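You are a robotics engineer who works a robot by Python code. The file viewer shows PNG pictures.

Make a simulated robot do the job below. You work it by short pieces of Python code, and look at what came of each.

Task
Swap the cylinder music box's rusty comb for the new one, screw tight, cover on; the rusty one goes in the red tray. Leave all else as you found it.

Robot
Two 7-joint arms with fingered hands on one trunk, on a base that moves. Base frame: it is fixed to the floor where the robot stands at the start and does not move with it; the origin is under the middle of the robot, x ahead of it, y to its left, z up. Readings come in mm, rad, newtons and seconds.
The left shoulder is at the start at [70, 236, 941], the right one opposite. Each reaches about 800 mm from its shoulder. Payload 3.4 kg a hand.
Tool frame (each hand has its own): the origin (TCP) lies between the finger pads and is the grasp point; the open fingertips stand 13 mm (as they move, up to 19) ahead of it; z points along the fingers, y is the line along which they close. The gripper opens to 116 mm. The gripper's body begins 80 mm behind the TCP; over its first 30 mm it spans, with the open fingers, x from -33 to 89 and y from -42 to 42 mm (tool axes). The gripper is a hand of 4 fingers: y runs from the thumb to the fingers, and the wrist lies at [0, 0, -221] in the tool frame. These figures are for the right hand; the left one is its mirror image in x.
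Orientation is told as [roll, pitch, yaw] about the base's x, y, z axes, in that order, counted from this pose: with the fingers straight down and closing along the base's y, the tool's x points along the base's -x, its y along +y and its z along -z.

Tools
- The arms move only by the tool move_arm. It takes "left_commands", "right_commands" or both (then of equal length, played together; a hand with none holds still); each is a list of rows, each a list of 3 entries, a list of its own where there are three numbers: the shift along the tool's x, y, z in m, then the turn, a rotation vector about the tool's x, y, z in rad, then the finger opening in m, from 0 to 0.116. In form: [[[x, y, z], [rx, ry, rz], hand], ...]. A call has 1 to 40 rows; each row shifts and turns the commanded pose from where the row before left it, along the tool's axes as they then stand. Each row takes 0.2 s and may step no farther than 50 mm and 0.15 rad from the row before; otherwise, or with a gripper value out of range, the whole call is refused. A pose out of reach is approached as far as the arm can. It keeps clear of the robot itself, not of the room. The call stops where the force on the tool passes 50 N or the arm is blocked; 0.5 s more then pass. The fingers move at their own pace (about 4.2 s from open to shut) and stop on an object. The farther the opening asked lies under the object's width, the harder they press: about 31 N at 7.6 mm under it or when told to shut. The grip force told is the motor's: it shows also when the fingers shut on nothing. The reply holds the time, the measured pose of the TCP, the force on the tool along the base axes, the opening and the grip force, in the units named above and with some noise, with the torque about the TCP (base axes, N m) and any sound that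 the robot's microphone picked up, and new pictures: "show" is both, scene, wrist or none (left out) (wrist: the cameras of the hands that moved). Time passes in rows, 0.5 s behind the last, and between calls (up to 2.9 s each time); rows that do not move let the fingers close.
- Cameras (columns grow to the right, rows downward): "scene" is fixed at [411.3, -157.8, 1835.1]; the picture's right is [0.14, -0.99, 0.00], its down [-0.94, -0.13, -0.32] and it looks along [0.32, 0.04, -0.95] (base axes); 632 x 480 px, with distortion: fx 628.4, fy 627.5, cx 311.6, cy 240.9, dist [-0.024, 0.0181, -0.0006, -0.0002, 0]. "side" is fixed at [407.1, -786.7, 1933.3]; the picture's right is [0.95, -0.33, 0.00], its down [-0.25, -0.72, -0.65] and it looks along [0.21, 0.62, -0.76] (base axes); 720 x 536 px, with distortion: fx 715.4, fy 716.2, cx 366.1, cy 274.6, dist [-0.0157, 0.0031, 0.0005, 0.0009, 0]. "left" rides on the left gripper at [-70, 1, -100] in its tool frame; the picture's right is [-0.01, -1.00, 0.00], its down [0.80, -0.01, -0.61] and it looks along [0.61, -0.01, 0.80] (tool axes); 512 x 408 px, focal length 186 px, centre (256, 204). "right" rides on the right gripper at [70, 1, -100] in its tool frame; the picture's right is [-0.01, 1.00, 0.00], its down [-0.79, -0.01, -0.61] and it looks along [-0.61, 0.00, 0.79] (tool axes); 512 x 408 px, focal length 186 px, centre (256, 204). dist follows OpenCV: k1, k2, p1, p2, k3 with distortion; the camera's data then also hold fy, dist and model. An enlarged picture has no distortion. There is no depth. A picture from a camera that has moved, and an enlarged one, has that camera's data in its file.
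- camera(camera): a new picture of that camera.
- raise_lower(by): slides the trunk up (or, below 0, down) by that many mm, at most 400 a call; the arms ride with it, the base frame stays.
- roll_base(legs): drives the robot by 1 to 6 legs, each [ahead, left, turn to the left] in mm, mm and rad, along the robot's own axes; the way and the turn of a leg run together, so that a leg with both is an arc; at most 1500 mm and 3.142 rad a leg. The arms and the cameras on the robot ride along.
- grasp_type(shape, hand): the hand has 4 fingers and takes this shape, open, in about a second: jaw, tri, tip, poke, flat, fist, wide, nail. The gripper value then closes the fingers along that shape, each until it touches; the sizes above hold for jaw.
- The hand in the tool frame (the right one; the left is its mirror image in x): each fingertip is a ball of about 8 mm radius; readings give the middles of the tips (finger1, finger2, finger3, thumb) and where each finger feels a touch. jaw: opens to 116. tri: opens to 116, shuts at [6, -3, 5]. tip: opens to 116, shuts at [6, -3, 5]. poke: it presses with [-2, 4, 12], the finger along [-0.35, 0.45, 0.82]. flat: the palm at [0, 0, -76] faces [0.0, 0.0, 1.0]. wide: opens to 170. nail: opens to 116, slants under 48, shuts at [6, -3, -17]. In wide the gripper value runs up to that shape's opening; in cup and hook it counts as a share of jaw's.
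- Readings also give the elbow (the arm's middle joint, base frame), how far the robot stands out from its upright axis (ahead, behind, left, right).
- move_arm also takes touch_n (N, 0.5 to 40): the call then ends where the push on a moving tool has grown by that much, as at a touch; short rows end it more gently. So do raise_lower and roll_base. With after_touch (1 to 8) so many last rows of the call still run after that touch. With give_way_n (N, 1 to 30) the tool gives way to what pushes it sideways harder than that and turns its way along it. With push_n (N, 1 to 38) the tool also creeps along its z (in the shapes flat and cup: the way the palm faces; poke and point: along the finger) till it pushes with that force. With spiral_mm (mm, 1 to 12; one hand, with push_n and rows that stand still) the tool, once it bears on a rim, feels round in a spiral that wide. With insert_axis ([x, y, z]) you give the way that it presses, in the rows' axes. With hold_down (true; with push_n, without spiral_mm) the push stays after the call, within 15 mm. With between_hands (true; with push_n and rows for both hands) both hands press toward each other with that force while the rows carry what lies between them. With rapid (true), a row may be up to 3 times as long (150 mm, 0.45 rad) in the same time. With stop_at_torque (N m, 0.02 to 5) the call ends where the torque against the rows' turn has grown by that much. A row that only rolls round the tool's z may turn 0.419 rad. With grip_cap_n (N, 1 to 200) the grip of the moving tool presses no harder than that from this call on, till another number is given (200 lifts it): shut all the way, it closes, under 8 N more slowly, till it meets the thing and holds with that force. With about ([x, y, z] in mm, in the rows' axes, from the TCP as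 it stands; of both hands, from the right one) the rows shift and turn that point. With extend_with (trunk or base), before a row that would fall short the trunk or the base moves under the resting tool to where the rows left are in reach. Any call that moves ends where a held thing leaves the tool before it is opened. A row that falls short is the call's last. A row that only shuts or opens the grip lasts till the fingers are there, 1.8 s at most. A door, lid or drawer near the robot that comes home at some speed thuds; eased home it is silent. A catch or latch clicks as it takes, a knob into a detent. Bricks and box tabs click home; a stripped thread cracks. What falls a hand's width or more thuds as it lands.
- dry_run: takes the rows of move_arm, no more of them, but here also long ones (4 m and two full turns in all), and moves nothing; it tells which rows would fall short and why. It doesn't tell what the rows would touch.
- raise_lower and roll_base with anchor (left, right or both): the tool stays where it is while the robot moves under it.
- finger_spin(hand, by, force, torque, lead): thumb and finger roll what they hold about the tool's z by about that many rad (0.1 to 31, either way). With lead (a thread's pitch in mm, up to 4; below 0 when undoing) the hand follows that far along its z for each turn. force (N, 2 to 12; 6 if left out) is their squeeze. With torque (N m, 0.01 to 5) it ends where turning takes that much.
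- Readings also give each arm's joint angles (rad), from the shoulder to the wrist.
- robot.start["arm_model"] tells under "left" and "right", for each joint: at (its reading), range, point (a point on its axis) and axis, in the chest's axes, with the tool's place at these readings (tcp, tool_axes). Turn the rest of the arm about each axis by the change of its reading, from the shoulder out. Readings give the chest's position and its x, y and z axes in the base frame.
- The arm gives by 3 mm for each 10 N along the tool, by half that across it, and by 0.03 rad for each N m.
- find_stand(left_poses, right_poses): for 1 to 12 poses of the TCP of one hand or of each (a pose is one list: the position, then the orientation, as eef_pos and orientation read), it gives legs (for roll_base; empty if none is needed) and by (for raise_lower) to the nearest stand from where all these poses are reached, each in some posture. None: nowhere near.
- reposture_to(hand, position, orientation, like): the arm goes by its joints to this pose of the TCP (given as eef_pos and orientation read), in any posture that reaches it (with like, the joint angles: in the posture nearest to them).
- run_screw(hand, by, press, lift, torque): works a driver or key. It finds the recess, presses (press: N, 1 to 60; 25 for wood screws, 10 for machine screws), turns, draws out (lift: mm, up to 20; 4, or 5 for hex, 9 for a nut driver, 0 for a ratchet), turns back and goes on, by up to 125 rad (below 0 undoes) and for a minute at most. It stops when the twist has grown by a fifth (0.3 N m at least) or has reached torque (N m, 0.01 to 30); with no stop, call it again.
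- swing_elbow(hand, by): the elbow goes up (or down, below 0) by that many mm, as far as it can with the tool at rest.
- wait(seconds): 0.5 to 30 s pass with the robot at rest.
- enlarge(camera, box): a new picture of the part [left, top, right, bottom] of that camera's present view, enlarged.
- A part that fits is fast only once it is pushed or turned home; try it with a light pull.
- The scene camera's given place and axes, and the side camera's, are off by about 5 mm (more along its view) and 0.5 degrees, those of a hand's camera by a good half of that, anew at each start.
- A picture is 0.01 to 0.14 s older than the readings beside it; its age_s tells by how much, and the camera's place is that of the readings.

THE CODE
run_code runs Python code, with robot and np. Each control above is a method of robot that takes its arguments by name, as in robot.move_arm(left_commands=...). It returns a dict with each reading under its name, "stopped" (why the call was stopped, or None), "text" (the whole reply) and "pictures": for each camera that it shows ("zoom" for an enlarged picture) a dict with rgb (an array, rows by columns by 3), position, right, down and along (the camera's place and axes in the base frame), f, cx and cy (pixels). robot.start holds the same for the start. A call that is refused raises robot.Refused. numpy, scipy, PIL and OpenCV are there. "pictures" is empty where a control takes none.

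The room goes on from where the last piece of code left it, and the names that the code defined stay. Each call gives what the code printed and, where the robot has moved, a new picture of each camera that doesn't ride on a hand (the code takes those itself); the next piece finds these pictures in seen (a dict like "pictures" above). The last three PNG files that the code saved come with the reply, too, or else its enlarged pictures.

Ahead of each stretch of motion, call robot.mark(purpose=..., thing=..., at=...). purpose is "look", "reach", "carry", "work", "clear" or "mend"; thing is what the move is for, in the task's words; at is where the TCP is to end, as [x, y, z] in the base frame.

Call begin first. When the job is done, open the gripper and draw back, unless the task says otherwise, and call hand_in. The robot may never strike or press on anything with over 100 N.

Request:
begin()

```text
The code runs in /workdir/runs/start0.
t: 0.0
left_eef_pos: [391.9, 125.0, 1068.2]
left_orientation: [0.0, 0.001, 0.001]
left_ft_force: [0.6, -1.2, 0.8]
left_torque: [0.01, -0.01, 0.0]
left_gripper_width: 115.9
left_grasp_force: 0.1
left_shape: jaw
left_fingertips: [[-19.0, 66.4, 5.1], [19.5, 65.4, 4.6], [18.5, -65.9, 4.8], [-19.1, -66.3, 4.8]]
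left_joint angles: [2.501, 0.476, -1.717, 1.349, -0.796, 2.011, -0.581]
left_elbow: [227.6, 336.0, 1143.1]
right_eef_pos: [353.9, -209.8, 1081.4]
right_orientation: [-0.001, 0.002, 0.0]
right_ft_force: [-0.2, 1.1, -0.3]
right_torque: [-0.04, 0.0, -0.04]
right_gripper_width: 116.1
right_grasp_force: 0.0
right_shape: jaw
right_fingertips: [[18.3, 65.1, 4.2], [-19.2, 65.3, 4.6], [-18.5, -66.0, 5.0], [18.7, -65.3, 4.8]]
right_joint angles: [-0.22, 2.512, 0.939, 1.511, 2.548, -1.96, -0.843]
right_elbow: [137.7, -377.3, 1166.0]
trunk travel left (down, up): [-447.0, 493.0]
robot x, y, heading: [0.3, 1.5, 0.001]
stands out: [487.0, 263.0, 406.0, 456.0]
chest position: [1.6, -1.2, 941.1]
chest axes: [[1.0, 0.0, -0.0021], [0.0, 1.0, 0.0003], [0.0021, -0.0003, 1.0]]
at 0 s; pictures: scene, side
```

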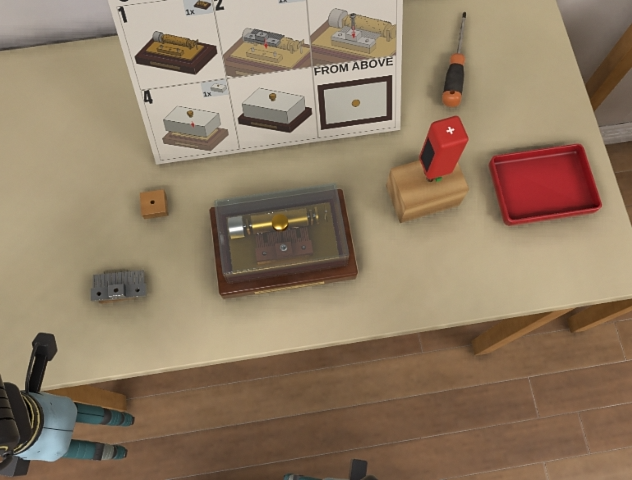

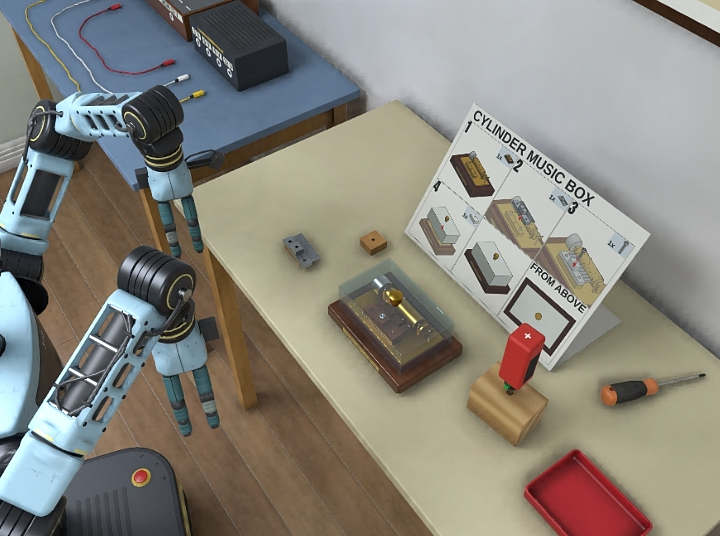

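```python
from PIL import Image
import os
print(robot.start.keys())
print(robot.start['arm_model'])
def save(p,name):
    Image.fromarray(np.asarray(p['rgb']).astype(np.uint8)).save(name)
def zoom(cam,box,name):
    r=robot.enlarge(camera=cam,box=box)
    p=r['pictures']['zoom']
    save(p,name)
    return p
z1=zoom('scene',[195,165,375,310],'z1.png')
print({k:(v if k!='rgb' else v.shape) for k,v in z1.items()})
z2=zoom('side',[395,95,660,380],'z2.png')
z3=zoom('scene',[105,0,415,170],'z3.png')
```

```text
dict_keys(['stopped', 'text', 't', 'left_eef_pos', 'left_orientation', 'left_ft_force', 'left_torque', 'left_gripper_width', 'left_grasp_force', 'left_shape', 'left_fingertips', 'left_joint angles', 'left_elbow', 'right_eef_pos', 'right_orientation', 'right_ft_force', 'right_torque', 'right_gripper_width', 'right_grasp_force', 'right_shape', 'right_fingertips', 'right_joint angles', 'right_elbow', 'trunk travel left (down, up)', 'robot x, y, heading', 'stands out', 'chest position', 'chest axes', 'pictures', 'arm_model'])
{'left': {'at': [2.50018, 0.47613, -1.71758, 1.34896, -0.79535, 2.00992, -0.58032], 'range': [[-1.15192, 2.96706], [-0.40143, 2.56563], [-2.56563, 2.56563], [0.03491, 2.51327], [-2.86234, 2.86234], [-2.00713, 2.00713], [-3.00197, 3.00197]], 'point': [[68.1, 169.5, 0.2], [68.1, 236.4, 0.2], [111.6, 274.0, 58.7], [224.2, 336.6, 203.1], [284.7, 281.5, 262.8], [386.9, 125.3, 350.9], [387.0, 125.3, 295.9]], 'axis': [[0.0, -1.0, 0.0003], [-0.8025, 0.0002, 0.5967], [-0.5303, -0.4586, -0.7131], [0.7539, 0.1298, -0.6441], [-0.4951, 0.7567, -0.427], [0.8362, 0.5484, 0.0024], [-0.0031, 0.0004, 1.0]], 'slides': [False, False, False, False, False, False, False], 'tcp': [387.5, 125.2, 129.5], 'tool_axes': [[-1.0, -0.0001, -0.0031], [-0.0001, 1.0, -0.0004], [0.0031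, -0.0004, -1.0]]}, 'right': {'at': [-0.22078, 2.51205, 0.93846, 1.51128, 2.54905, -1.96018, -0.84282], 'range': [[-1.15192, 2.96706], [-0.40143, 2.56563], [-2.56563, 2.56563], [0.03491, 2.51327], [-2.86234, 2.86234], [-2.00713, 2.00713], [-3.00197, 3.00197]], 'point': [[68.1, -168.9, 0.3], [68.1, -235.8, 0.3], [82.5, -284.1, 65.1], [135.5, -378.1, 225.8], [206.3, -336.2, 284.8], [348.6, -209.2, 363.6], [348.7, -209.1, 308.6]], 'axis': [[0.0, -1.0, 0.0003], [-0.9762, 0.0001, 0.2169], [0.1753, -0.5886, 0.7892], [-0.7119, 0.4779, 0.5146], [0.6893, 0.6158, 0.3816], [0.6657, -0.7463, 0.002], [0.003, 0.0, -1.0]], 'slides': [False, False, False, False, False, False, False], 'tcp': [349.2, -209.1, 142.2], 'tool_axes': [[-1.0, -0.0003, -0.003], [-0.0003, 1.0, 0.0], [0.003, 0.0, -1.0]]}}
{'position': array([ 411.3, -157.8, 1835.1]), 'right': array([ 0.1382, -0.9904,  0.    ]), 'down': array([-0.9388, -0.131 , -0.3187]), 'along': array([ 0.3156,  0.044 , -0.9479]), 'f': 2069.1, 'cx': 403.6, 'cy': 250.4, 'age_s': 0.018, 'rgb': (479, 632, 3)}
at 0 s; pictures: z1.png, z2.png, z3.png
```

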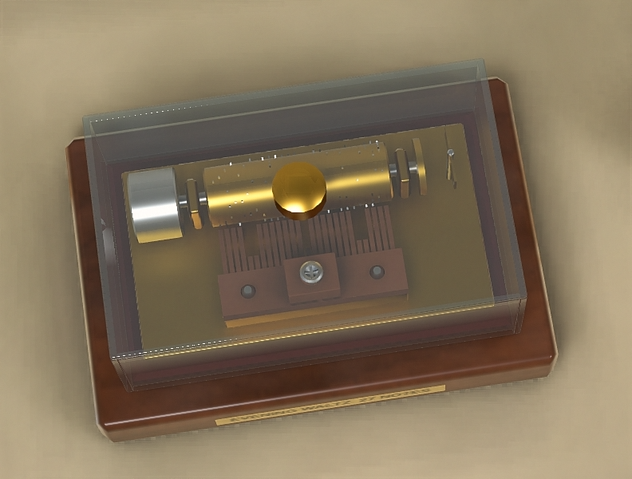

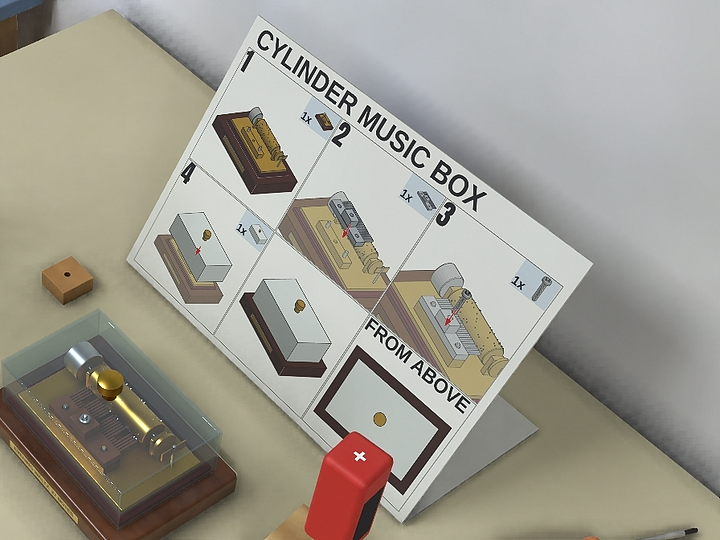

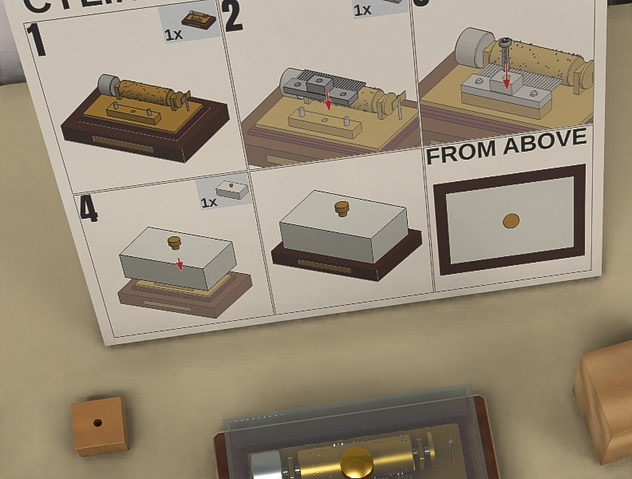

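```python
z4=zoom('scene',[70,245,175,325],'z1.png')
z5=zoom('scene',[360,105,520,230],'z2.png')
z6=zoom('side',[430,310,600,455],'z3.png')
```

```text
at 0 s; pictures: z1.png, z2.png, z3.png
```

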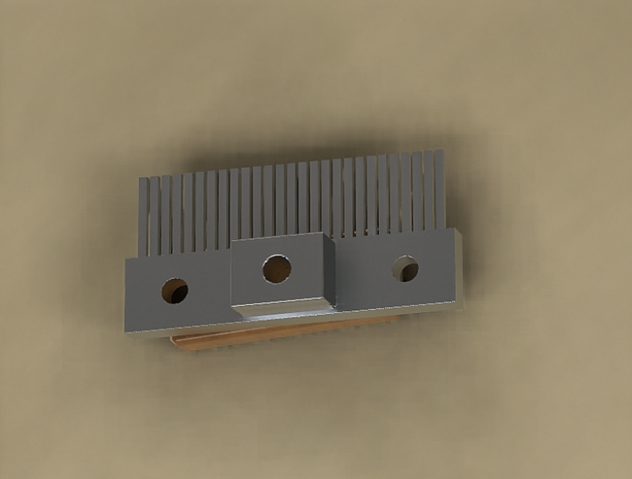

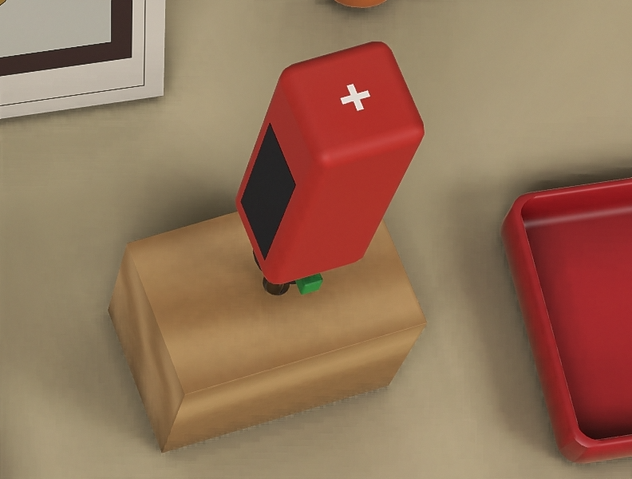

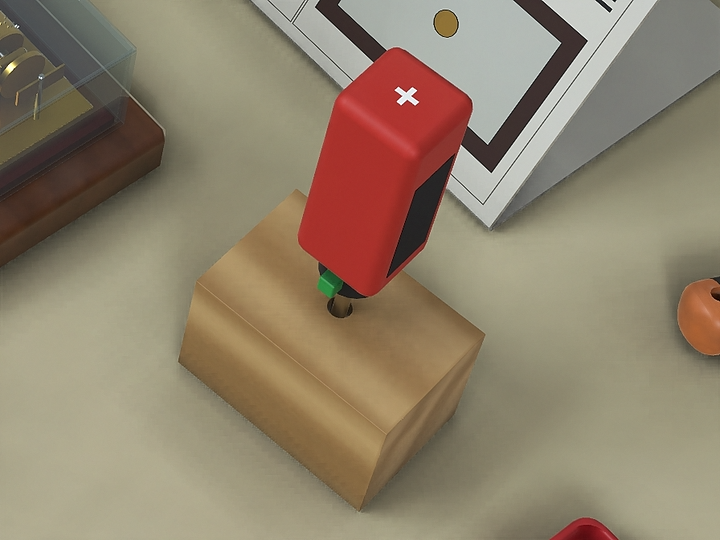

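```python
z7=zoom('side',[270,200,400,297],'z1.png')
z8=zoom('side',[315,250,475,400],'z2.png')
z9=zoom('scene',[215,0,405,95],'z3.png')
```

```text
at 0 s; pictures: z1.png, z2.png, z3.png
```

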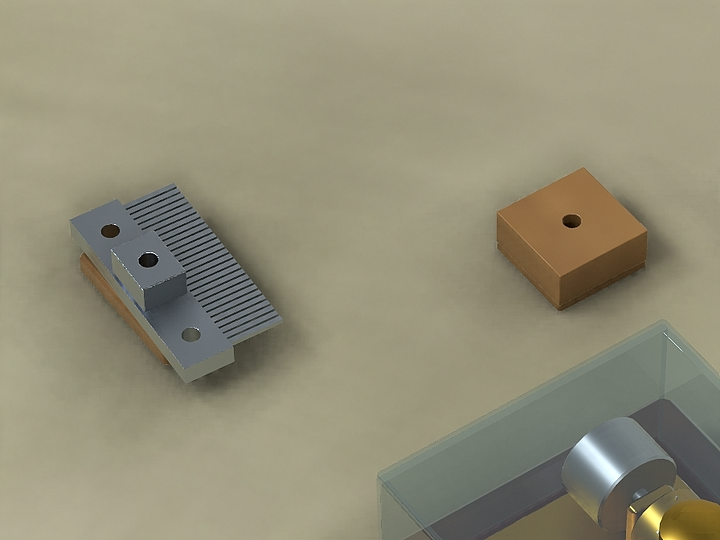

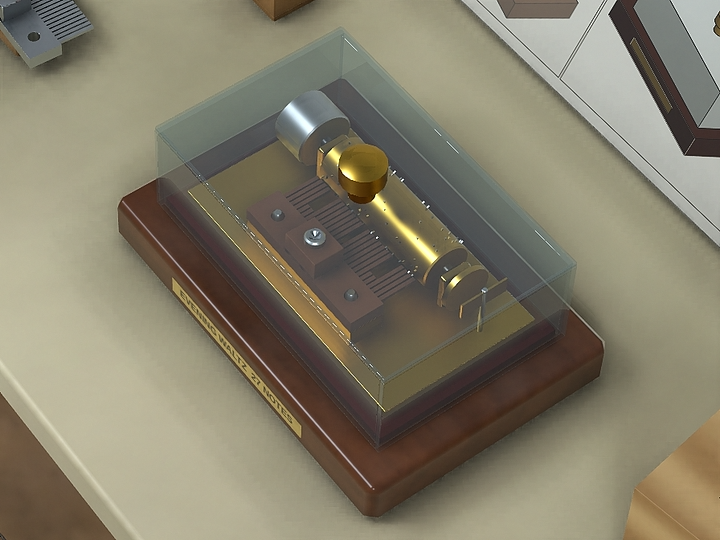

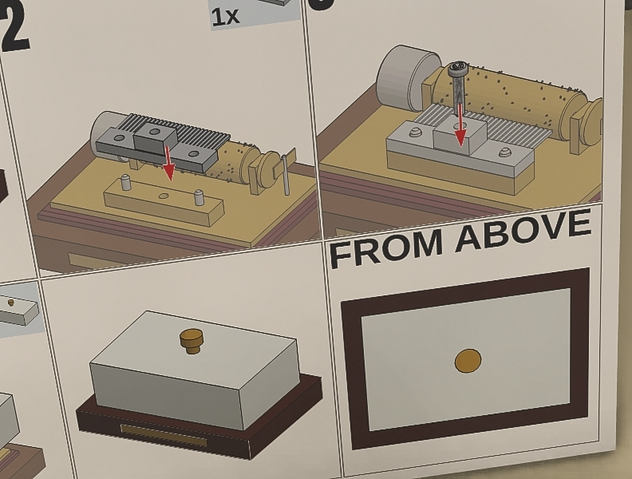

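```python
z10=zoom('scene',[405,150,475,203],'z1.png')
z11=zoom('side',[475,355,555,415],'z2.png')
z12=zoom('side',[580,340,720,445],'z3.png')
```

```text
at 0 s; pictures: z1.png, z2.png, z3.png
```

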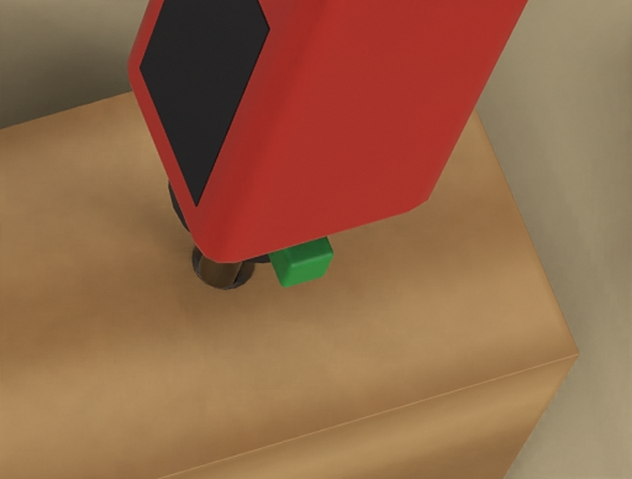

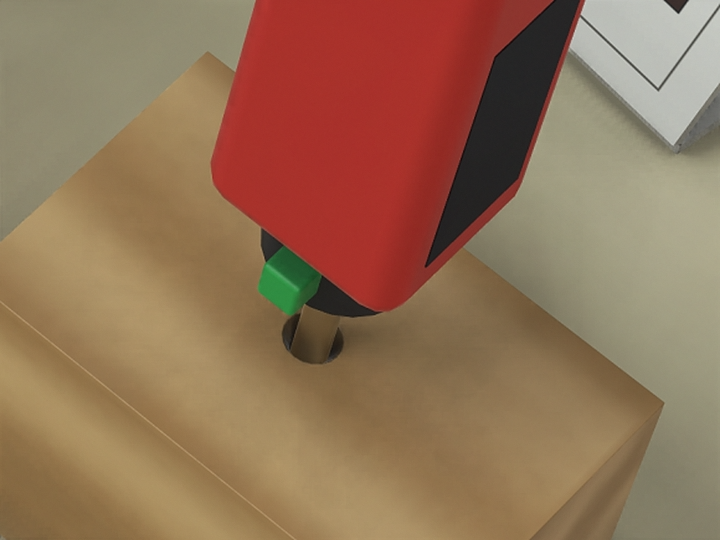

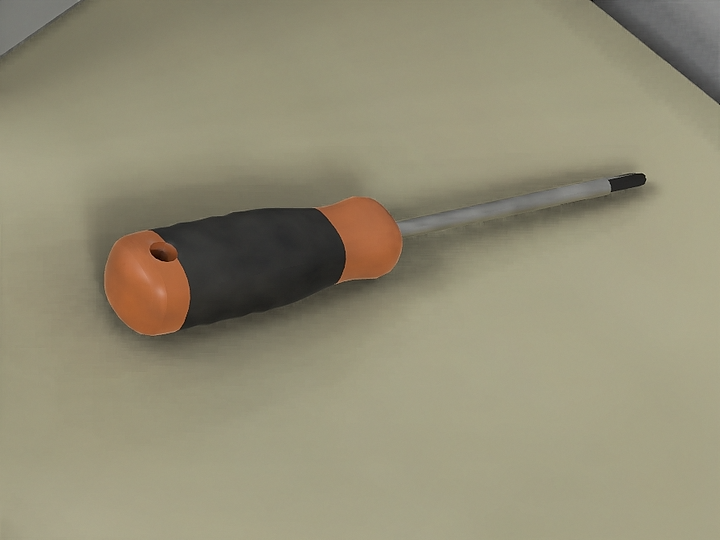

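```python
np.set_printoptions(precision=1,suppress=True)
def ray(p,u,v):
    d=np.array(p['along'])+np.array(p['right'])*(u-p['cx'])/p['f']+np.array(p['down'])*(v-p['cy'])/p.get('fy',p['f'])
    return np.array(p['position'],float),d/np.linalg.norm(d)
def tri(*obs):
    A=np.zeros((3,3));b=np.zeros(3);rs=[]
    for p,u,v in obs:
        o,d=ray(p,u,v);M=np.eye(3)-np.outer(d,d);A+=M;b+=M@o;rs.append((o,M))
    X=np.linalg.solve(A,b)
    return X,[round(float(np.linalg.norm(M@(X-o))),2) for o,M in rs]
def onz(p,u,v,z):
    o,d=ray(p,u,v);return o+d*(z-o[2])/d[2]
def proj(p,X):
    d=np.array(X,float)-p['position'];z=d@p['along']
    return np.array([p['cx']+p['f']*(d@p['right'])/z,p['cy']+p.get('fy',p['f'])*(d@p['down'])/z])
pts={
'screw':((z1,311,271),(z8,315,236)),
'pinL':((z1,248,290),(z8,278,214)),
'pinR':((z1,377,271),(z8,351,294)),
'knob':((z1,299,187),(z8,363,163)),
'cov_FL':((z1,111,357),(z8,156,132)),
'cov_FR':((z1,527,298),(z8,382,379)),
'cov_BR':((z1,484,59),(z8,577,262)),
'cov_BL':((z1,82,118),(z8,343,27)),
'cov_FRlow':((z1,520,334),(z8,379,449)),
'n_mid':((z4,276.5,269),(z7,148,260)),
'n_L':((z4,174.5,291),(z7,110,231)),
'n_R':((z4,405,268.5),(z7,191,334.5)),
'n_bossFR':((z4,324,298),(z7,144,290)),
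'n_bossBR':((z4,323,232),(z7,185,271)),
'n_bossFL':((z4,231,306),(z7,111,249)),
'n_FR':((z4,455,302),(z7,187,369)),
'n_BR':((z4,454,228),(z7,234,346)),
'n_FL':((z4,124,332),(z7,70,219)),
'n_toothR':((z4,443,150),(z7,282,320)),
'n_toothL':((z4,139,178),(z7,174,184)),
'drv_top':((z5,355,97),(z6,406.5,96)),
'st_FL':((z5,184,393),(z6,197,285)),
'st_FR':((z5,426,323),(z6,386,434)),
'st_FLlow':((z5,163,452),(z6,179,361)),
'st_FRlow':((z5,388,386),(z6,361,511)),
'st_BL':((z5,128,244),(z6,296,189)),
'st_hole':((z10,223,262),(z11,313,337)),
'bar':((z10,306,272),(z11,279,295)),
'blockhole':((z3,98,423),(z7,571.5,221)),
'blockFR':((z3,124,441),(z7,561,277)),
'blockFRlow':((z3,128,452),(z7,561,310)),
}
P={}
for k,o in pts.items():
    X,e=tri(*o);P[k]=X;print(k,X,e)
```

```text
screw [688.5 -76.1 936.9] [5.9, 5.9]
pinL [679.7 -47.5 923.2] [5.95, 5.95]
pinR [ 696.9 -105.1  923.2] [6.05, 6.05]
knob [714.9 -68.3 973.7] [5.79, 5.79]
cov_FL [633.7   5.3 944.7] [6.06, 6.06]
cov_FR [ 684.7 -174.8  952.7] [5.52, 5.52]
cov_BR [ 797.  -141.3  951.7] [6.05, 6.05]
cov_BL [744.6  38.8 947.6] [5.26, 5.26]
cov_FRlow [ 685.5 -174.7  893.2] [5.4, 5.4]
n_mid [598.7 174.9 889.3] [5.73, 5.73]
n_L [591.5 204.1 877.7] [5.78, 5.78]
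n_R [605.7 145.5 877.7] [5.86, 5.86]
n_bossFR [593.1 160.8 889.7] [5.44, 5.44]
n_bossBR [609.8 165.  889.8] [5.84, 5.84]
n_bossFL [587.4 184.1 889.6] [5.69, 5.69]
n_FR [599.5 131.  876.6] [5.3, 5.3]
n_BR [618.5 135.2 877.7] [5.63, 5.63]
n_FL [579.1 214.5 877.8] [5.66, 5.66]
n_toothR [639.  143.2 876.1] [6.01, 6.01]
n_toothL [620.6 221.7 875.5] [5.84, 5.84]
drv_top [ 834.6 -285.4 1086.2] [5.87, 5.87]
st_FL [ 780.4 -253.1  926.7] [7.06, 7.06]
st_FR [ 823.3 -347.7  930.8] [6.73, 6.73]
st_FLlow [ 779.  -253.3  862. ] [6.82, 6.82]
st_FRlow [ 823.8 -347.7  860.9] [6.55, 6.55]
st_BL [ 841.7 -223.7  930.9] [6.77, 6.77]
st_hole [ 832.6 -285.7  930.7] [6.54, 6.54]
bar [ 815.4 -294.3  967.4] [6.46, 6.46]
blockhole [752.7 152.7 880.1] [6.32, 6.32]
blockFR [740.7 129.2 878.3] [6.61, 6.61]
blockFRlow [739.9 130.1 858.8] [5.31, 5.31]
at 0 s; pictures: none, as the robot has not moved
```

```python
wl0=robot.camera(camera='left')['pictures']['left']; wr0=robot.camera(camera='right')['pictures']['right']
print({k:(v if k!='rgb' else v.shape) for k,v in wl0.items()})
print({k:(v if k!='rgb' else v.shape) for k,v in robot.start['pictures']['scene'].items()})
def up(p,name,s=2):
    im=Image.fromarray(np.asarray(p['rgb']).astype(np.uint8)); im.resize((im.width*s,im.height*s),Image.LANCZOS).save(name)
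up(wl0,'z1.png');up(wr0,'z2.png')
z13=zoom('side',[110,160,260,272],'z3.png')
```

```text
{'position': array([ 461.5,  125.1, 1167.7]), 'right': array([ 0., -1.,  0.]), 'down': array([-0.8, -0. ,  0.6]), 'along': array([-0.6, -0. , -0.8]), 'f': 185.7, 'cx': 256.0, 'cy': 204.0, 'age_s': 0.026, 'rgb': (408, 512, 3)}
{'position': array([ 411.3, -157.8, 1835.1]), 'right': array([ 0.1, -1. ,  0. ]), 'down': array([-0.9, -0.1, -0.3]), 'along': array([ 0.3,  0. , -0.9]), 'f': 628.4, 'cx': 311.6, 'cy': 240.9, 'fy': 627.5, 'dist': array([-0.,  0., -0., -0.,  0.]), 'model': 'radial', 'age_s': 0.018, 'rgb': (480, 632, 3)}
at 0 s; pictures: z1.png, z2.png, z3.png
```

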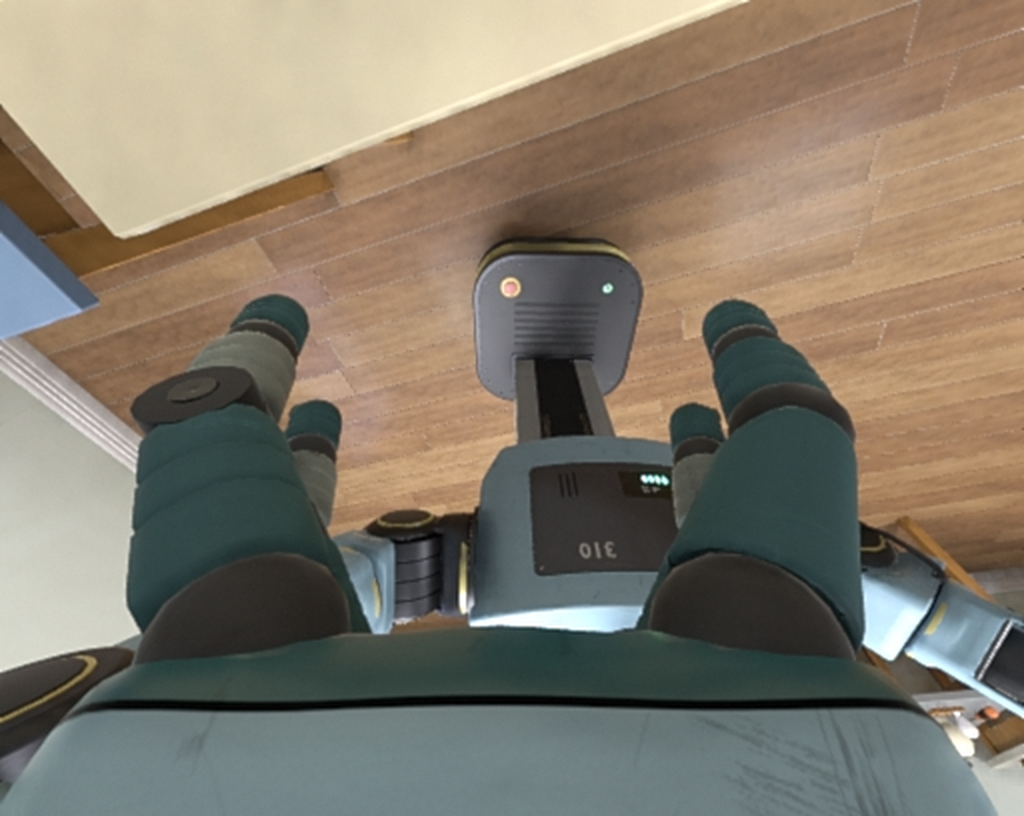

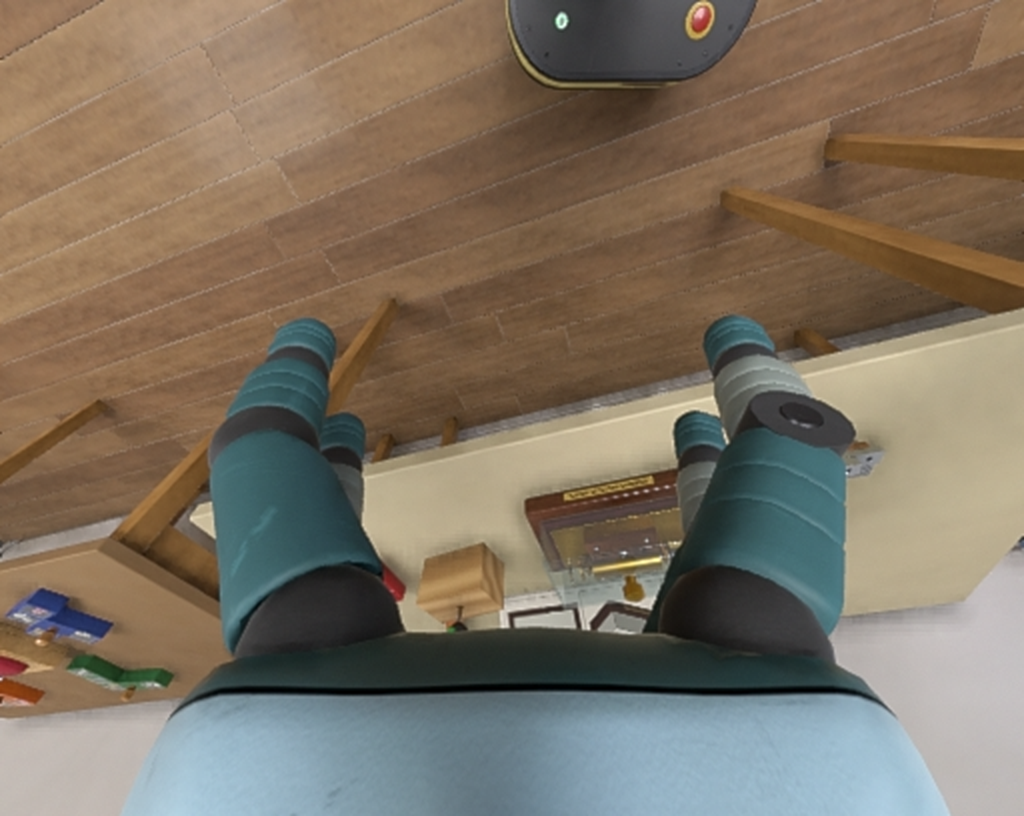

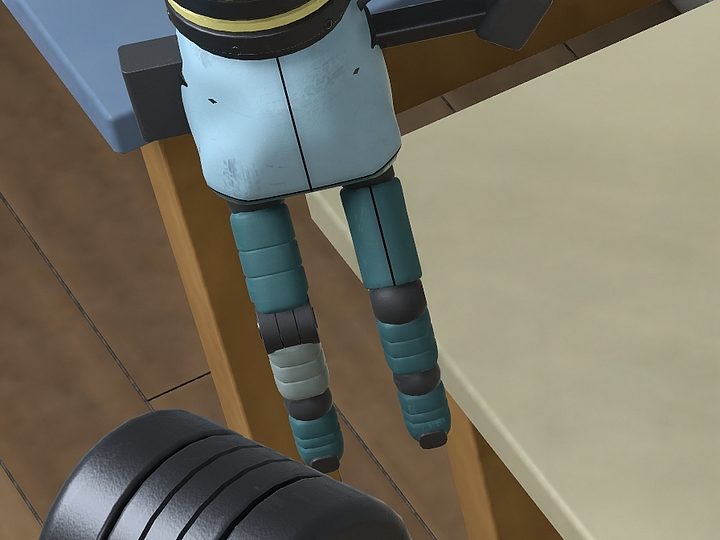

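```python
w1=zoom('right',[195,260,280,328],'z1.png')
w2=zoom('right',[255,228,350,304],'z2.png')
z14=zoom('scene',[470,120,632,243],'z3.png')
print({k:(v if k!='rgb' else v.shape) for k,v in w1.items()})
```

```text
{'position': array([ 284.6, -208.3, 1180.7]), 'right': array([ 0.,  1., -0.]), 'down': array([ 0.8, -0. ,  0.6]), 'along': array([ 0.6, -0. , -0.8]), 'f': 1114.2, 'cx': 367.0, 'cy': -336.0, 'age_s': 0.025, 'rgb': (408, 512, 3)}
at 0 s; pictures: z1.png, z2.png, z3.png
```

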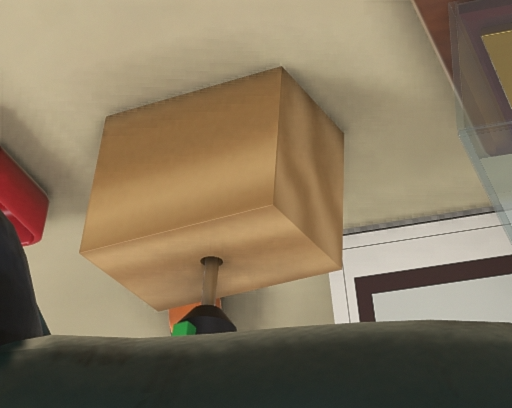

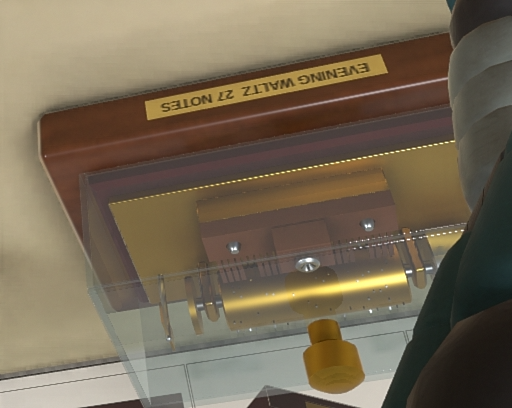

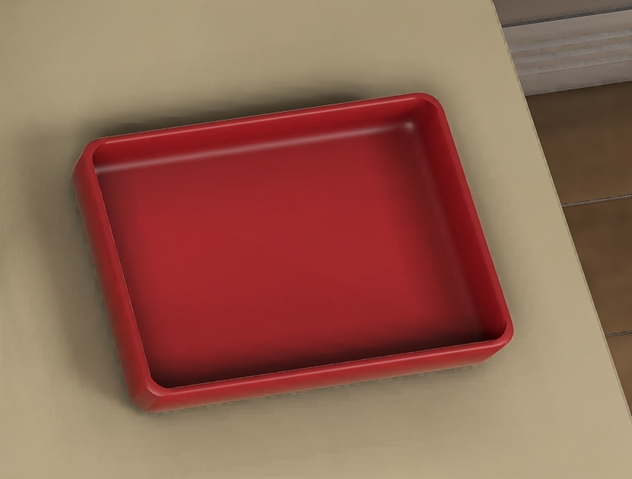

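```python
import cv2
from scipy.spatial.transform import Rotation as Rot
from scipy.optimize import least_squares
R0=np.diag([-1.,1,-1])
def o2R(o): return Rot.from_euler('xyz',o).as_matrix()@R0
def R2o(R): return Rot.from_matrix(R@R0.T).as_euler('xyz')
def pose(r,h): return np.array(r[h+'_eef_pos'],float),o2R(r[h+'_orientation'])
for p in (z1,z3,z4,z5,z9,z10,z14): p['cam']='scene'
for p in (z2,z6,z7,z8,z11,z12,z13): p['cam']='side'
for p in (w1,w2,wr0): p['cam']='right'
wl0['cam']='left'
def zoom(cam,box,name=None):
    r=robot.enlarge(camera=cam,box=[int(round(b)) for b in box])
    p=r['pictures']['zoom'];p['cam']=cam;p['r']={k:v for k,v in r.items() if k!='pictures'}
    if name: save(p,name)
    return p
def tipsW(r,h):
    t,R=pose(r,h);return np.array(r[h+'_fingertips'])@R.T+t
def overlay(p,pts,name,rad=8,s=1):
    im=np.ascontiguousarray(np.asarray(p['rgb']).astype(np.uint8))
    if s!=1: im=cv2.resize(im,None,fx=s,fy=s,interpolation=cv2.INTER_CUBIC)
    else: im=im.copy()
    for X in pts:
        uv=(proj(p,X)+.5)*s-.5;z=(X-p['position'])@p['along']
        c=tuple(int(round(a*16)) for a in uv)
        if rad: cv2.circle(im,c,int(rad*p['f']*s/z*16),(255,0,255),1,cv2.LINE_AA,4)
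        cv2.circle(im,c,16,(255,255,0),-1,cv2.LINE_AA,4)
    Image.fromarray(im).save(name)
S=robot.start
a1=zoom('scene',[50,390,155,470]); print(a1['r'].keys()); print(a1['r']['text'])
overlay(a1,tipsW(S,'left'),'z1.png')
a2=zoom('side',[140,365,260,455]); overlay(a2,tipsW(S,'right'),'z2.png')
overlay(wr0,tipsW(S,'right'),'z3.png',s=2)
```

```text
dict_keys(['stopped', 'text', '5.90 times; it has an f, cx and cy of its own'])
5.90 times; it has an f, cx and cy of its own
at 0 s; pictures: z1.png, z2.png, z3.png
```

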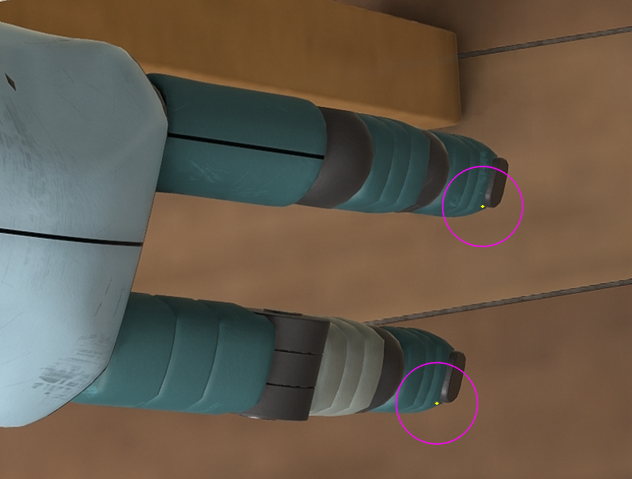

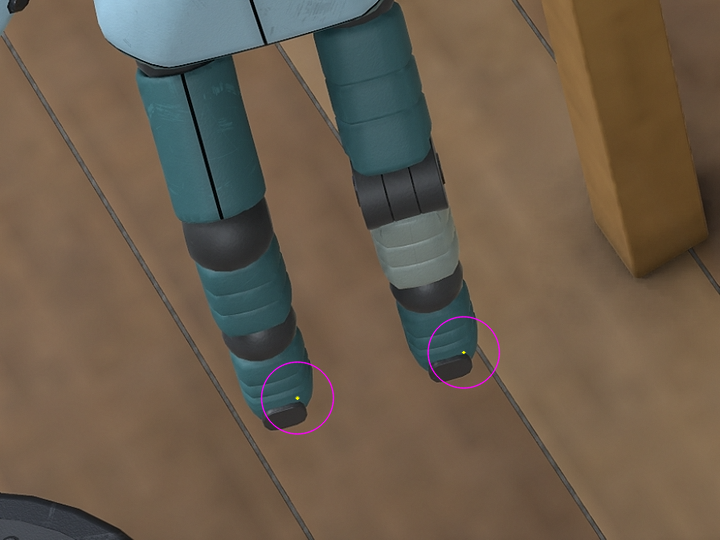

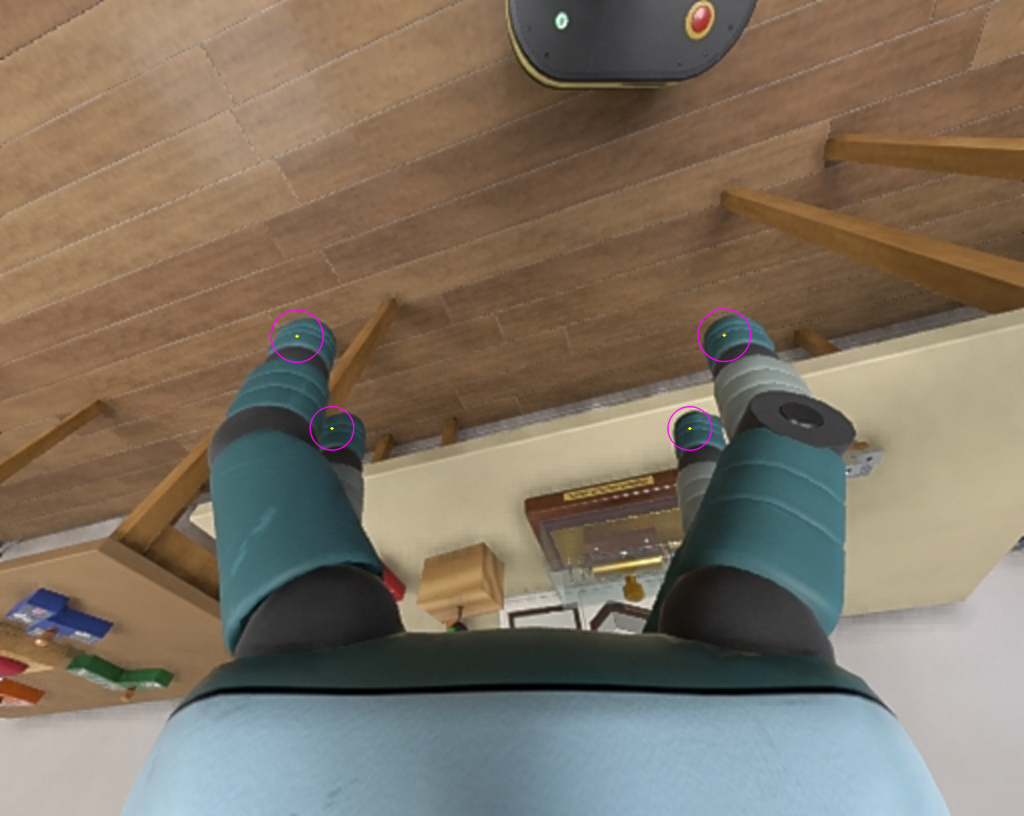

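```python
def mosaic(ims,name,cols=2):
    h=max(i.shape[0] for i in ims);w=max(i.shape[1] for i in ims);rows=(len(ims)+cols-1)//cols
    M=np.zeros((rows*h,cols*w,3),np.uint8)
    for k,i in enumerate(ims): M[(k//cols)*h:(k//cols)*h+i.shape[0],(k%cols)*w:(k%cols)*w+i.shape[1]]=i
    Image.fromarray(M).save(name)
tz={}
for h,p0,nm in (('right',wr0,'z1.png'),('left',wl0,'z2.png')):
    ims=[];tz[h]=[]
    for X in tipsW(S,h):
        u,v=proj(p0,X)
        q=zoom(h,[u-43,v-34,u+43,v+34]);tz[h].append(q)
        overlay(q,[X],'/tmp/t.png');ims.append(np.array(Image.open('/tmp/t.png')))
        print(h,q['position'],np.round(q['along']*1000,1),q['f'],q['cx'],q['cy'],proj(q,X))
    mosaic(ims,nm)
```

```text
right [ 284.6 -208.3 1180.7] [ 605.3   -6.6 -796.1] 1105.6 -375.1 424.3 [253.9 204.6]
right [ 284.6 -208.3 1180.7] [ 605.3   -6.6 -796.1] 1105.6 -267.9 144.5 [258.5 202.5]
right [ 284.6 -208.3 1180.7] [ 605.3   -6.6 -796.1] 1105.6 797.8 144.5 [258.9 202.3]
right [ 284.6 -208.3 1180.7] [ 605.3   -6.6 -796.1] 1105.6 899.0 418.3 [256.3 201.6]
left [ 461.5  125.1 1167.7] [-608.4   -6.7 -793.6] 1105.6 910.9 436.2 [258.7 202.4]
left [ 461.5  125.1 1167.7] [-608.4   -6.7 -793.6] 1105.6 791.8 150.4 [254.7 206.4]
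left [ 461.5  125.1 1167.7] [-608.4   -6.7 -793.6] 1105.6 -267.9 150.4 [257.9 206.7]
left [ 461.5  125.1 1167.7] [-608.4   -6.7 -793.6] 1105.6 -381.0 424.3 [257.6 202.1]
at 0 s; pictures: z1.png, t.png, z2.png
```

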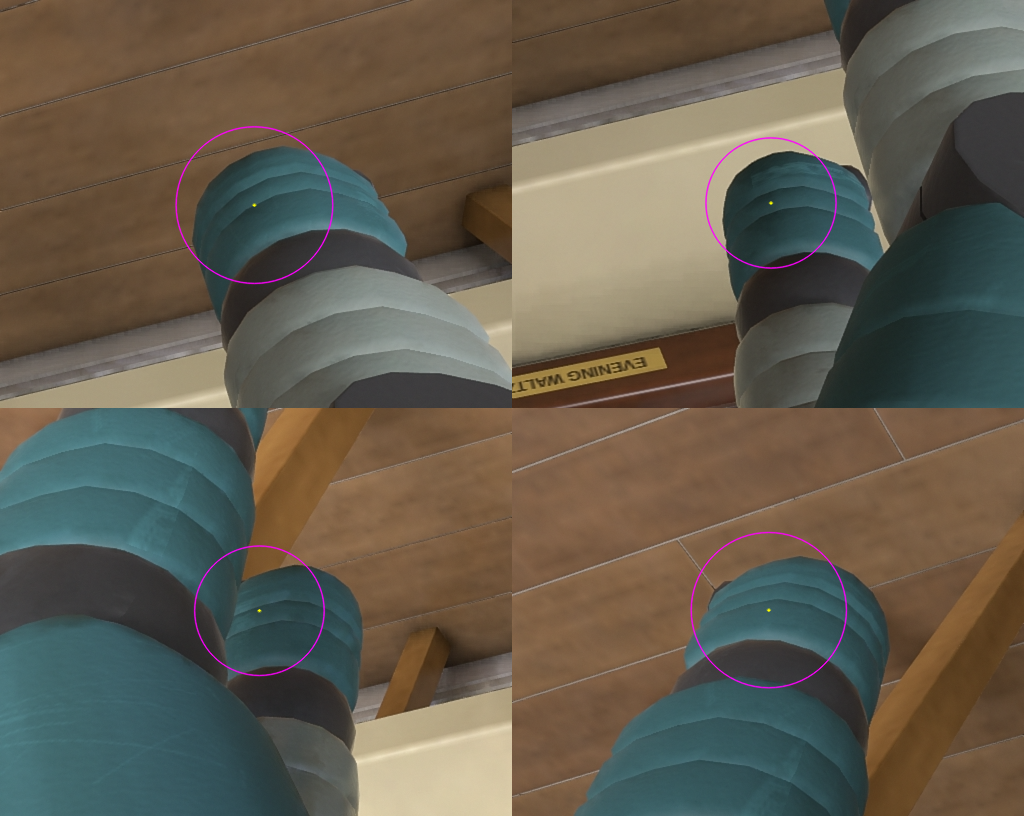

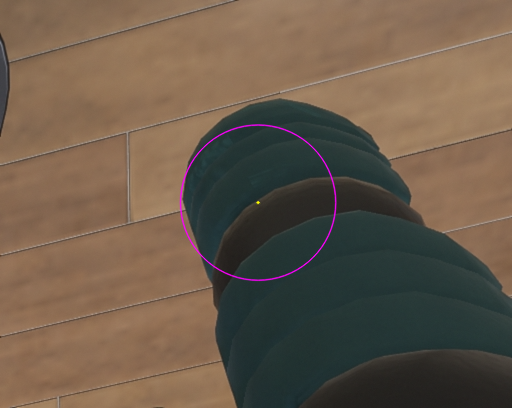

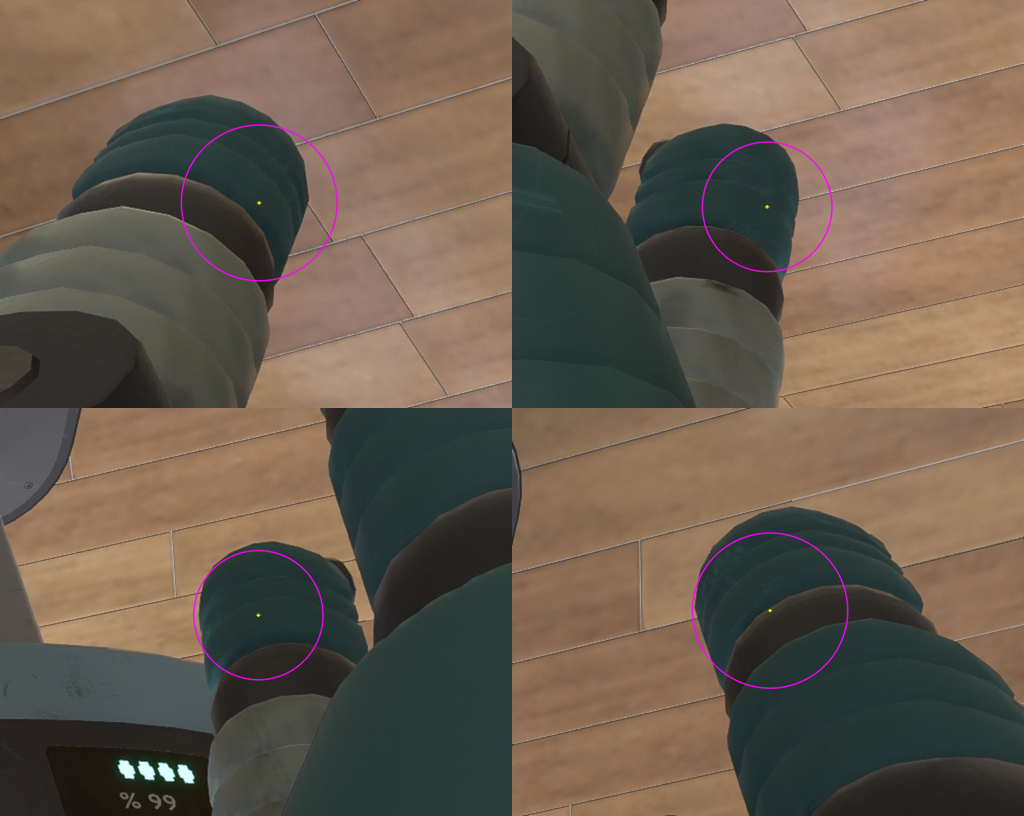

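```python
CAMS=['scene','side','left','right']
CAL={c:np.zeros(6) for c in CAMS}
def corr(p,cal=None,extra=None):
    d=(CAL if cal is None else cal)[p['cam']]
    if extra is not None: d=d+extra
    M=np.array([p['right'],p['down'],p['along']]).T
    q=dict(p);M2=M@Rot.from_rotvec(d[3:]).as_matrix()
    q['position']=np.array(p['position'])+M@d[:3];q['right'],q['down'],q['along']=M2.T
    return q
OBS=[]   # (name,pic,u,v,sigma_px)
KN=[]    # (X,pic,u,v,sigma_mm)
for k,o in pts.items():
    if k in('knob','bar','cov_FL','cov_BL','blockFRlow','cov_FRlow'): continue
    for p,u,v in o: OBS.append((k,p,u,v,1.0 if k in('screw','n_mid','n_L','n_R','drv_top','blockhole') else 2.0))
for k,u,v in (('st_FLlow',281,67),('st_FRlow',106,117),('st_FL',274,205),('st_FR',80,252),('st_BL',342,268),('st_hole',211.5,261.5)): OBS.append((k,w1,u,v,1.5))
for k,u,v in (('screw',308,265.5),('pinL',368,227),('pinR',234,249),('cov_FR',88,290)): OBS.append((k,w2,u,v,1.5))
nomR=np.array([[19,66,5],[-19,66,5],[-19,-66,5],[19,-66,5]],float);nomL=nomR*[-1,1,1]
tR,RR=pose(S,'right');tL,RL=pose(S,'left')
TR=nomR@RR.T+tR;TL=nomL@RL.T+tL
for X,q,(u,v) in zip(TR,tz['right'],[(279,226),(281,218),(292,223),(291,228)]): KN.append((X,q,u,v,0.8))
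for X,q,(u,v) in zip(TL,tz['left'],[(223,175),(217,190),(269,200),(269,178)]): KN.append((X,q,u,v,0.8))
KN+= [(TL[3],a1,462,175,1.5),(TL[2],a1,420,370,1.5),(TR[3],a2,279,391,1.5),(TR[2],a2,444,344,1.5),(TL[3],z13,427,418,1.5),(TL[2],z13,319,443,1.5)]
CON=[lambda X:(X['drv_top'][:2]-X['st_hole'][:2])/2.0,
     lambda X:(X['st_FL'][:2]-X['st_FLlow'][:2])/.5,lambda X:(X['st_FR'][:2]-X['st_FRlow'][:2])/.5,
     lambda X:[(X['st_FLlow'][2]-X['st_FRlow'][2])/.3,(X['pinL'][2]-X['pinR'][2])/.2,(X['n_L'][2]-X['n_R'][2])/.2]]
def BA(verbose=True):
    global CAL,P
    names=sorted({o[0] for o in OBS})
    x0=[CAL[c] for c in CAMS]
    for n in names:
        x0.append(tri(*[(corr(p),u,v) for k,p,u,v,s in OBS if k==n])[0])
    keys=sorted({(o[1]['cam'],)+tuple(np.round(o[1]['position'],1)) for o in OBS+KN if o[1]['cam'] in('left','right')})
    kid={k:i for i,k in enumerate(keys)}
    n0=24+3*len(names)
    x0=np.concatenate(x0+[np.zeros(6*len(keys))])
    pics={id(o[1]):o[1] for o in OBS+KN}
    def f(x):
        cal={c:x[6*i:6*i+6] for i,c in enumerate(CAMS)}
        X={n:x[24+3*i:27+3*i] for i,n in enumerate(names)}
        E=x[n0:].reshape(-1,6)
        cp={};cp0={}
        for i,p in pics.items():
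            k=(p['cam'],)+tuple(np.round(p['position'],1))
            cp[i]=corr(p,cal,E[kid[k]] if k in kid else None)
        r=[]
        for k,p,u,v,s in OBS: r.extend((proj(cp[id(p)],X[k])-[u,v])/s)
        for Xk,p,u,v,s in KN:
            q=cp[id(p)];z=(Xk-q['position'])@q['along'];r.extend((proj(q,Xk)-[u,v])*z/q['f']/s)
        for c in CAMS:
            sp,sr=([4,4,8],.007) if c in('scene','side') else ([2.5,2.5,4],.004)
            r.extend(cal[c][:3]/sp);r.extend(cal[c][3:]/sr)
        r.extend((E/[.35,.35,.35,.0012,.0012,.0012]).ravel())
        for c in CON: r.extend(c(X))
        return np.array(r)
    s=least_squares(f,x0,loss='soft_l1',f_scale=2,x_scale='jac')
    CAL={c:s.x[6*i:6*i+6] for i,c in enumerate(CAMS)}
    cov=np.linalg.inv(s.jac.T@s.jac);sd=np.sqrt(np.diag(cov))
    for i,n in enumerate(names): P[n]=s.x[24+3*i:27+3*i]
    if verbose:
        print('cost',s.cost,len(s.fun)-len(x0))
        for i,c in enumerate(CAMS): print(c,CAL[c][:3],CAL[c][3:]*1000,'sd',sd[6*i:6*i+3],sd[6*i+3:6*i+6]*1000)
        for i,n in enumerate(names): print(n,P[n],sd[24+3*i:27+3*i])
        for j,o in enumerate(OBS+KN):
            e=s.fun[2*j:2*j+2]
            if np.abs(e).max()>2.2: print('  resid',o[0],o[1]['cam'],o[2:4],e)
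BA()
def T(*obs): return tri(*[(corr(p),u,v) for p,u,v in obs])
def Z(p,u,v,z): return onz(corr(p),u,v,z)
print('knob',T((z1,299,187),(z8,363,163),(w2,337,379)))
for k in('bar','cov_FL','cov_BL','blockFRlow','cov_FRlow'): print(k,T(*pts[k]))
```

```text
cost 12.309247669433763 82
scene [1.3 2.2 3.6] [-6.8  2.6 -0.9] sd [2.9 2.7 2.9] [3.3 3.2 2.6]
side [-0.5 -0.8 -0.8] [-2.4  4.1 -5.7] sd [2.9 3.  4.2] [2.6 2.5 2.8]
left [1.  1.4 4.9] [-0.2  0.5 -0.6] sd [0.8 0.7 0.8] [3.9 3.9 3.3]
right [-3.2 -2.4 -2.2] [ 1.1  2.3 -0.6] sd [0.8 0.7 0.8] [3.4 3.1 2.8]
blockFR [738.4 123.9 876. ] [2.3 3.2 4.4]
blockhole [750.5 147.3 877.9] [2.1 2.5 3.5]
cov_BR [ 795.3 -145.5  949.9] [2.3 1.6 3. ]
cov_FR [ 683.6 -178.9  948.9] [1.7 1.2 1.9]
drv_top [ 833.  -288.7 1084.6] [2.1 1.5 2.1]
n_BR [616.5 129.6 876. ] [1.6 2.1 3.4]
n_FL [577.1 208.4 876.1] [1.5 2.7 3.8]
n_FR [597.5 125.3 874.9] [1.5 2.1 3.4]
n_L [589.6 198.1 875.9] [1.4 2.3 3.1]
n_R [603.9 139.9 875.9] [1.5 2.1 3.1]
n_bossBR [607.9 159.3 888.1] [1.5 2.3 3.5]
n_bossFL [585.5 178.3 887.9] [1.5 2.4 3.6]
n_bossFR [591.1 155.  888. ] [1.5 2.3 3.4]
n_mid [596.8 169.1 887.6] [1.4 2.2 3.1]
n_toothL [618.6 215.7 873.7] [1.7 2.8 3.9]
n_toothR [637.1 137.6 874.2] [1.7 2.2 3.5]
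pinL [677.8 -52.6 922.3] [1.7 1.4 2.1]
pinR [ 695.1 -110.   922.3] [1.8 1.3 2.1]
screw [686.8 -80.8 935.5] [1.6 1.3 2. ]
st_BL [ 840.6 -227.4  927.9] [2.5 1.5 2.4]
st_FL [ 778.  -257.2  928.3] [2.2 1.4 2.2]
st_FLlow [ 778.  -257.4  859.3] [2.2 1.4 2.5]
st_FR [ 822.4 -351.5  928.4] [2.5 1.5 2.3]
st_FRlow [ 822.5 -351.7  859.3] [2.5 1.6 2.5]
st_hole [ 831.3 -289.5  928.9] [2.3 1.4 2.3]
knob (array([713. , -73. , 972.5]), [0.12, 0.1, 0.09])
bar (array([ 814. , -298.1,  965.7]), [0.13, 0.13])
cov_FL (array([631.9,   0.4, 943.1]), [0.46, 0.46])
cov_BL (array([742.5,  33.9, 945.9]), [0.63, 0.63])
blockFRlow (array([737.7, 124.5, 856.9]), [0.97, 0.97])
cov_FRlow (array([ 683.9, -179.2,  891.7]), [0.78, 0.78])
at 0 s; pictures: none, as the robot has not moved
```

```python
F1=zoom('scene',[0,0,632,480]);F2=zoom('side',[0,0,720,536])
ZT=859
def ortho(p,z,x0,x1,y0,y1,res,name=None,grid=50):
    q=corr(p)
    xs=np.arange(x1,x0,-res);ys=np.arange(y1,y0,-res)
    Y,X=np.meshgrid(ys,xs);D=np.stack([X,Y,np.full_like(X,z,dtype=float)],-1)-q['position']
    zz=D@q['along'];u=q['cx']+q['f']*(D@q['right'])/zz;v=q['cy']+q.get('fy',q['f'])*(D@q['down'])/zz
    u[zz<=0]=-10
    im=cv2.remap(np.asarray(p['rgb']).astype(np.uint8),u.astype(np.float32),v.astype(np.float32),cv2.INTER_CUBIC)
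    if grid:
        for x in np.arange(np.ceil(x0/grid)*grid,x1,grid):
            r=int(round((x1-x)/res));im[r,::4]=255;cv2.putText(im,str(int(x)),(2,r-2),0,.4,(255,255,0),1)
        for y in np.arange(np.ceil(y0/grid)*grid,y1,grid):
            c=int(round((y1-y)/res));im[::4,c]=255;cv2.putText(im,str(int(y)),(c+2,12),0,.4,(255,255,0),1)
    if name: Image.fromarray(im).save(name)
    return im
ortho(F1,ZT,301,1251,-749,551,1.2,'z1.png',100);ortho(F2,ZT,301,1251,-749,551,1.2,'z2.png',100)
print('knob neck low',T((w2,324,325),(z8,360,198)),)
print('tray rim',[Z(z14,u,v,889) for u,v in((88,143),(434,90),(514,338),(152,396))])
print('drv top corners scene',[Z(z5,u,v,1083) for u,v in((283,66),(385,38),(425,130),(322,163))])
print('drv top corners side',[Z(z6,u,v,1083) for u,v in((396,44),(475,98),(415,157),(335,98))])
print('pad',[Z(z5,270,123,z) for z in(1065,1060,1055)])
```

```text
knob neck low (array([711.8, -73.8, 948.6]), [1.18, 1.18])
tray rim [array([ 904.9, -395.6,  889. ]), array([ 951. , -542.2,  889. ]), array([ 840. , -575.7,  889. ]), array([ 793.2, -427.4,  889. ])]
drv top corners scene [array([ 842.6, -263.1, 1083. ]), array([ 858.7, -297.8, 1083. ]), array([ 824.5, -314. , 1083. ]), array([ 806.9, -279.5, 1083. ])]
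drv top corners side [array([ 841.6, -263.7, 1083. ]), array([ 858.8, -297.3, 1083. ]), array([ 823.5, -314.8, 1083. ]), array([ 806.7, -279.7, 1083. ])]
pad [array([ 829.6, -262.9, 1065. ]), array([ 832.3, -263.5, 1060. ]), array([ 835. , -264.2, 1055. ])]
at 0 s; pictures: z1.png, z2.png
```

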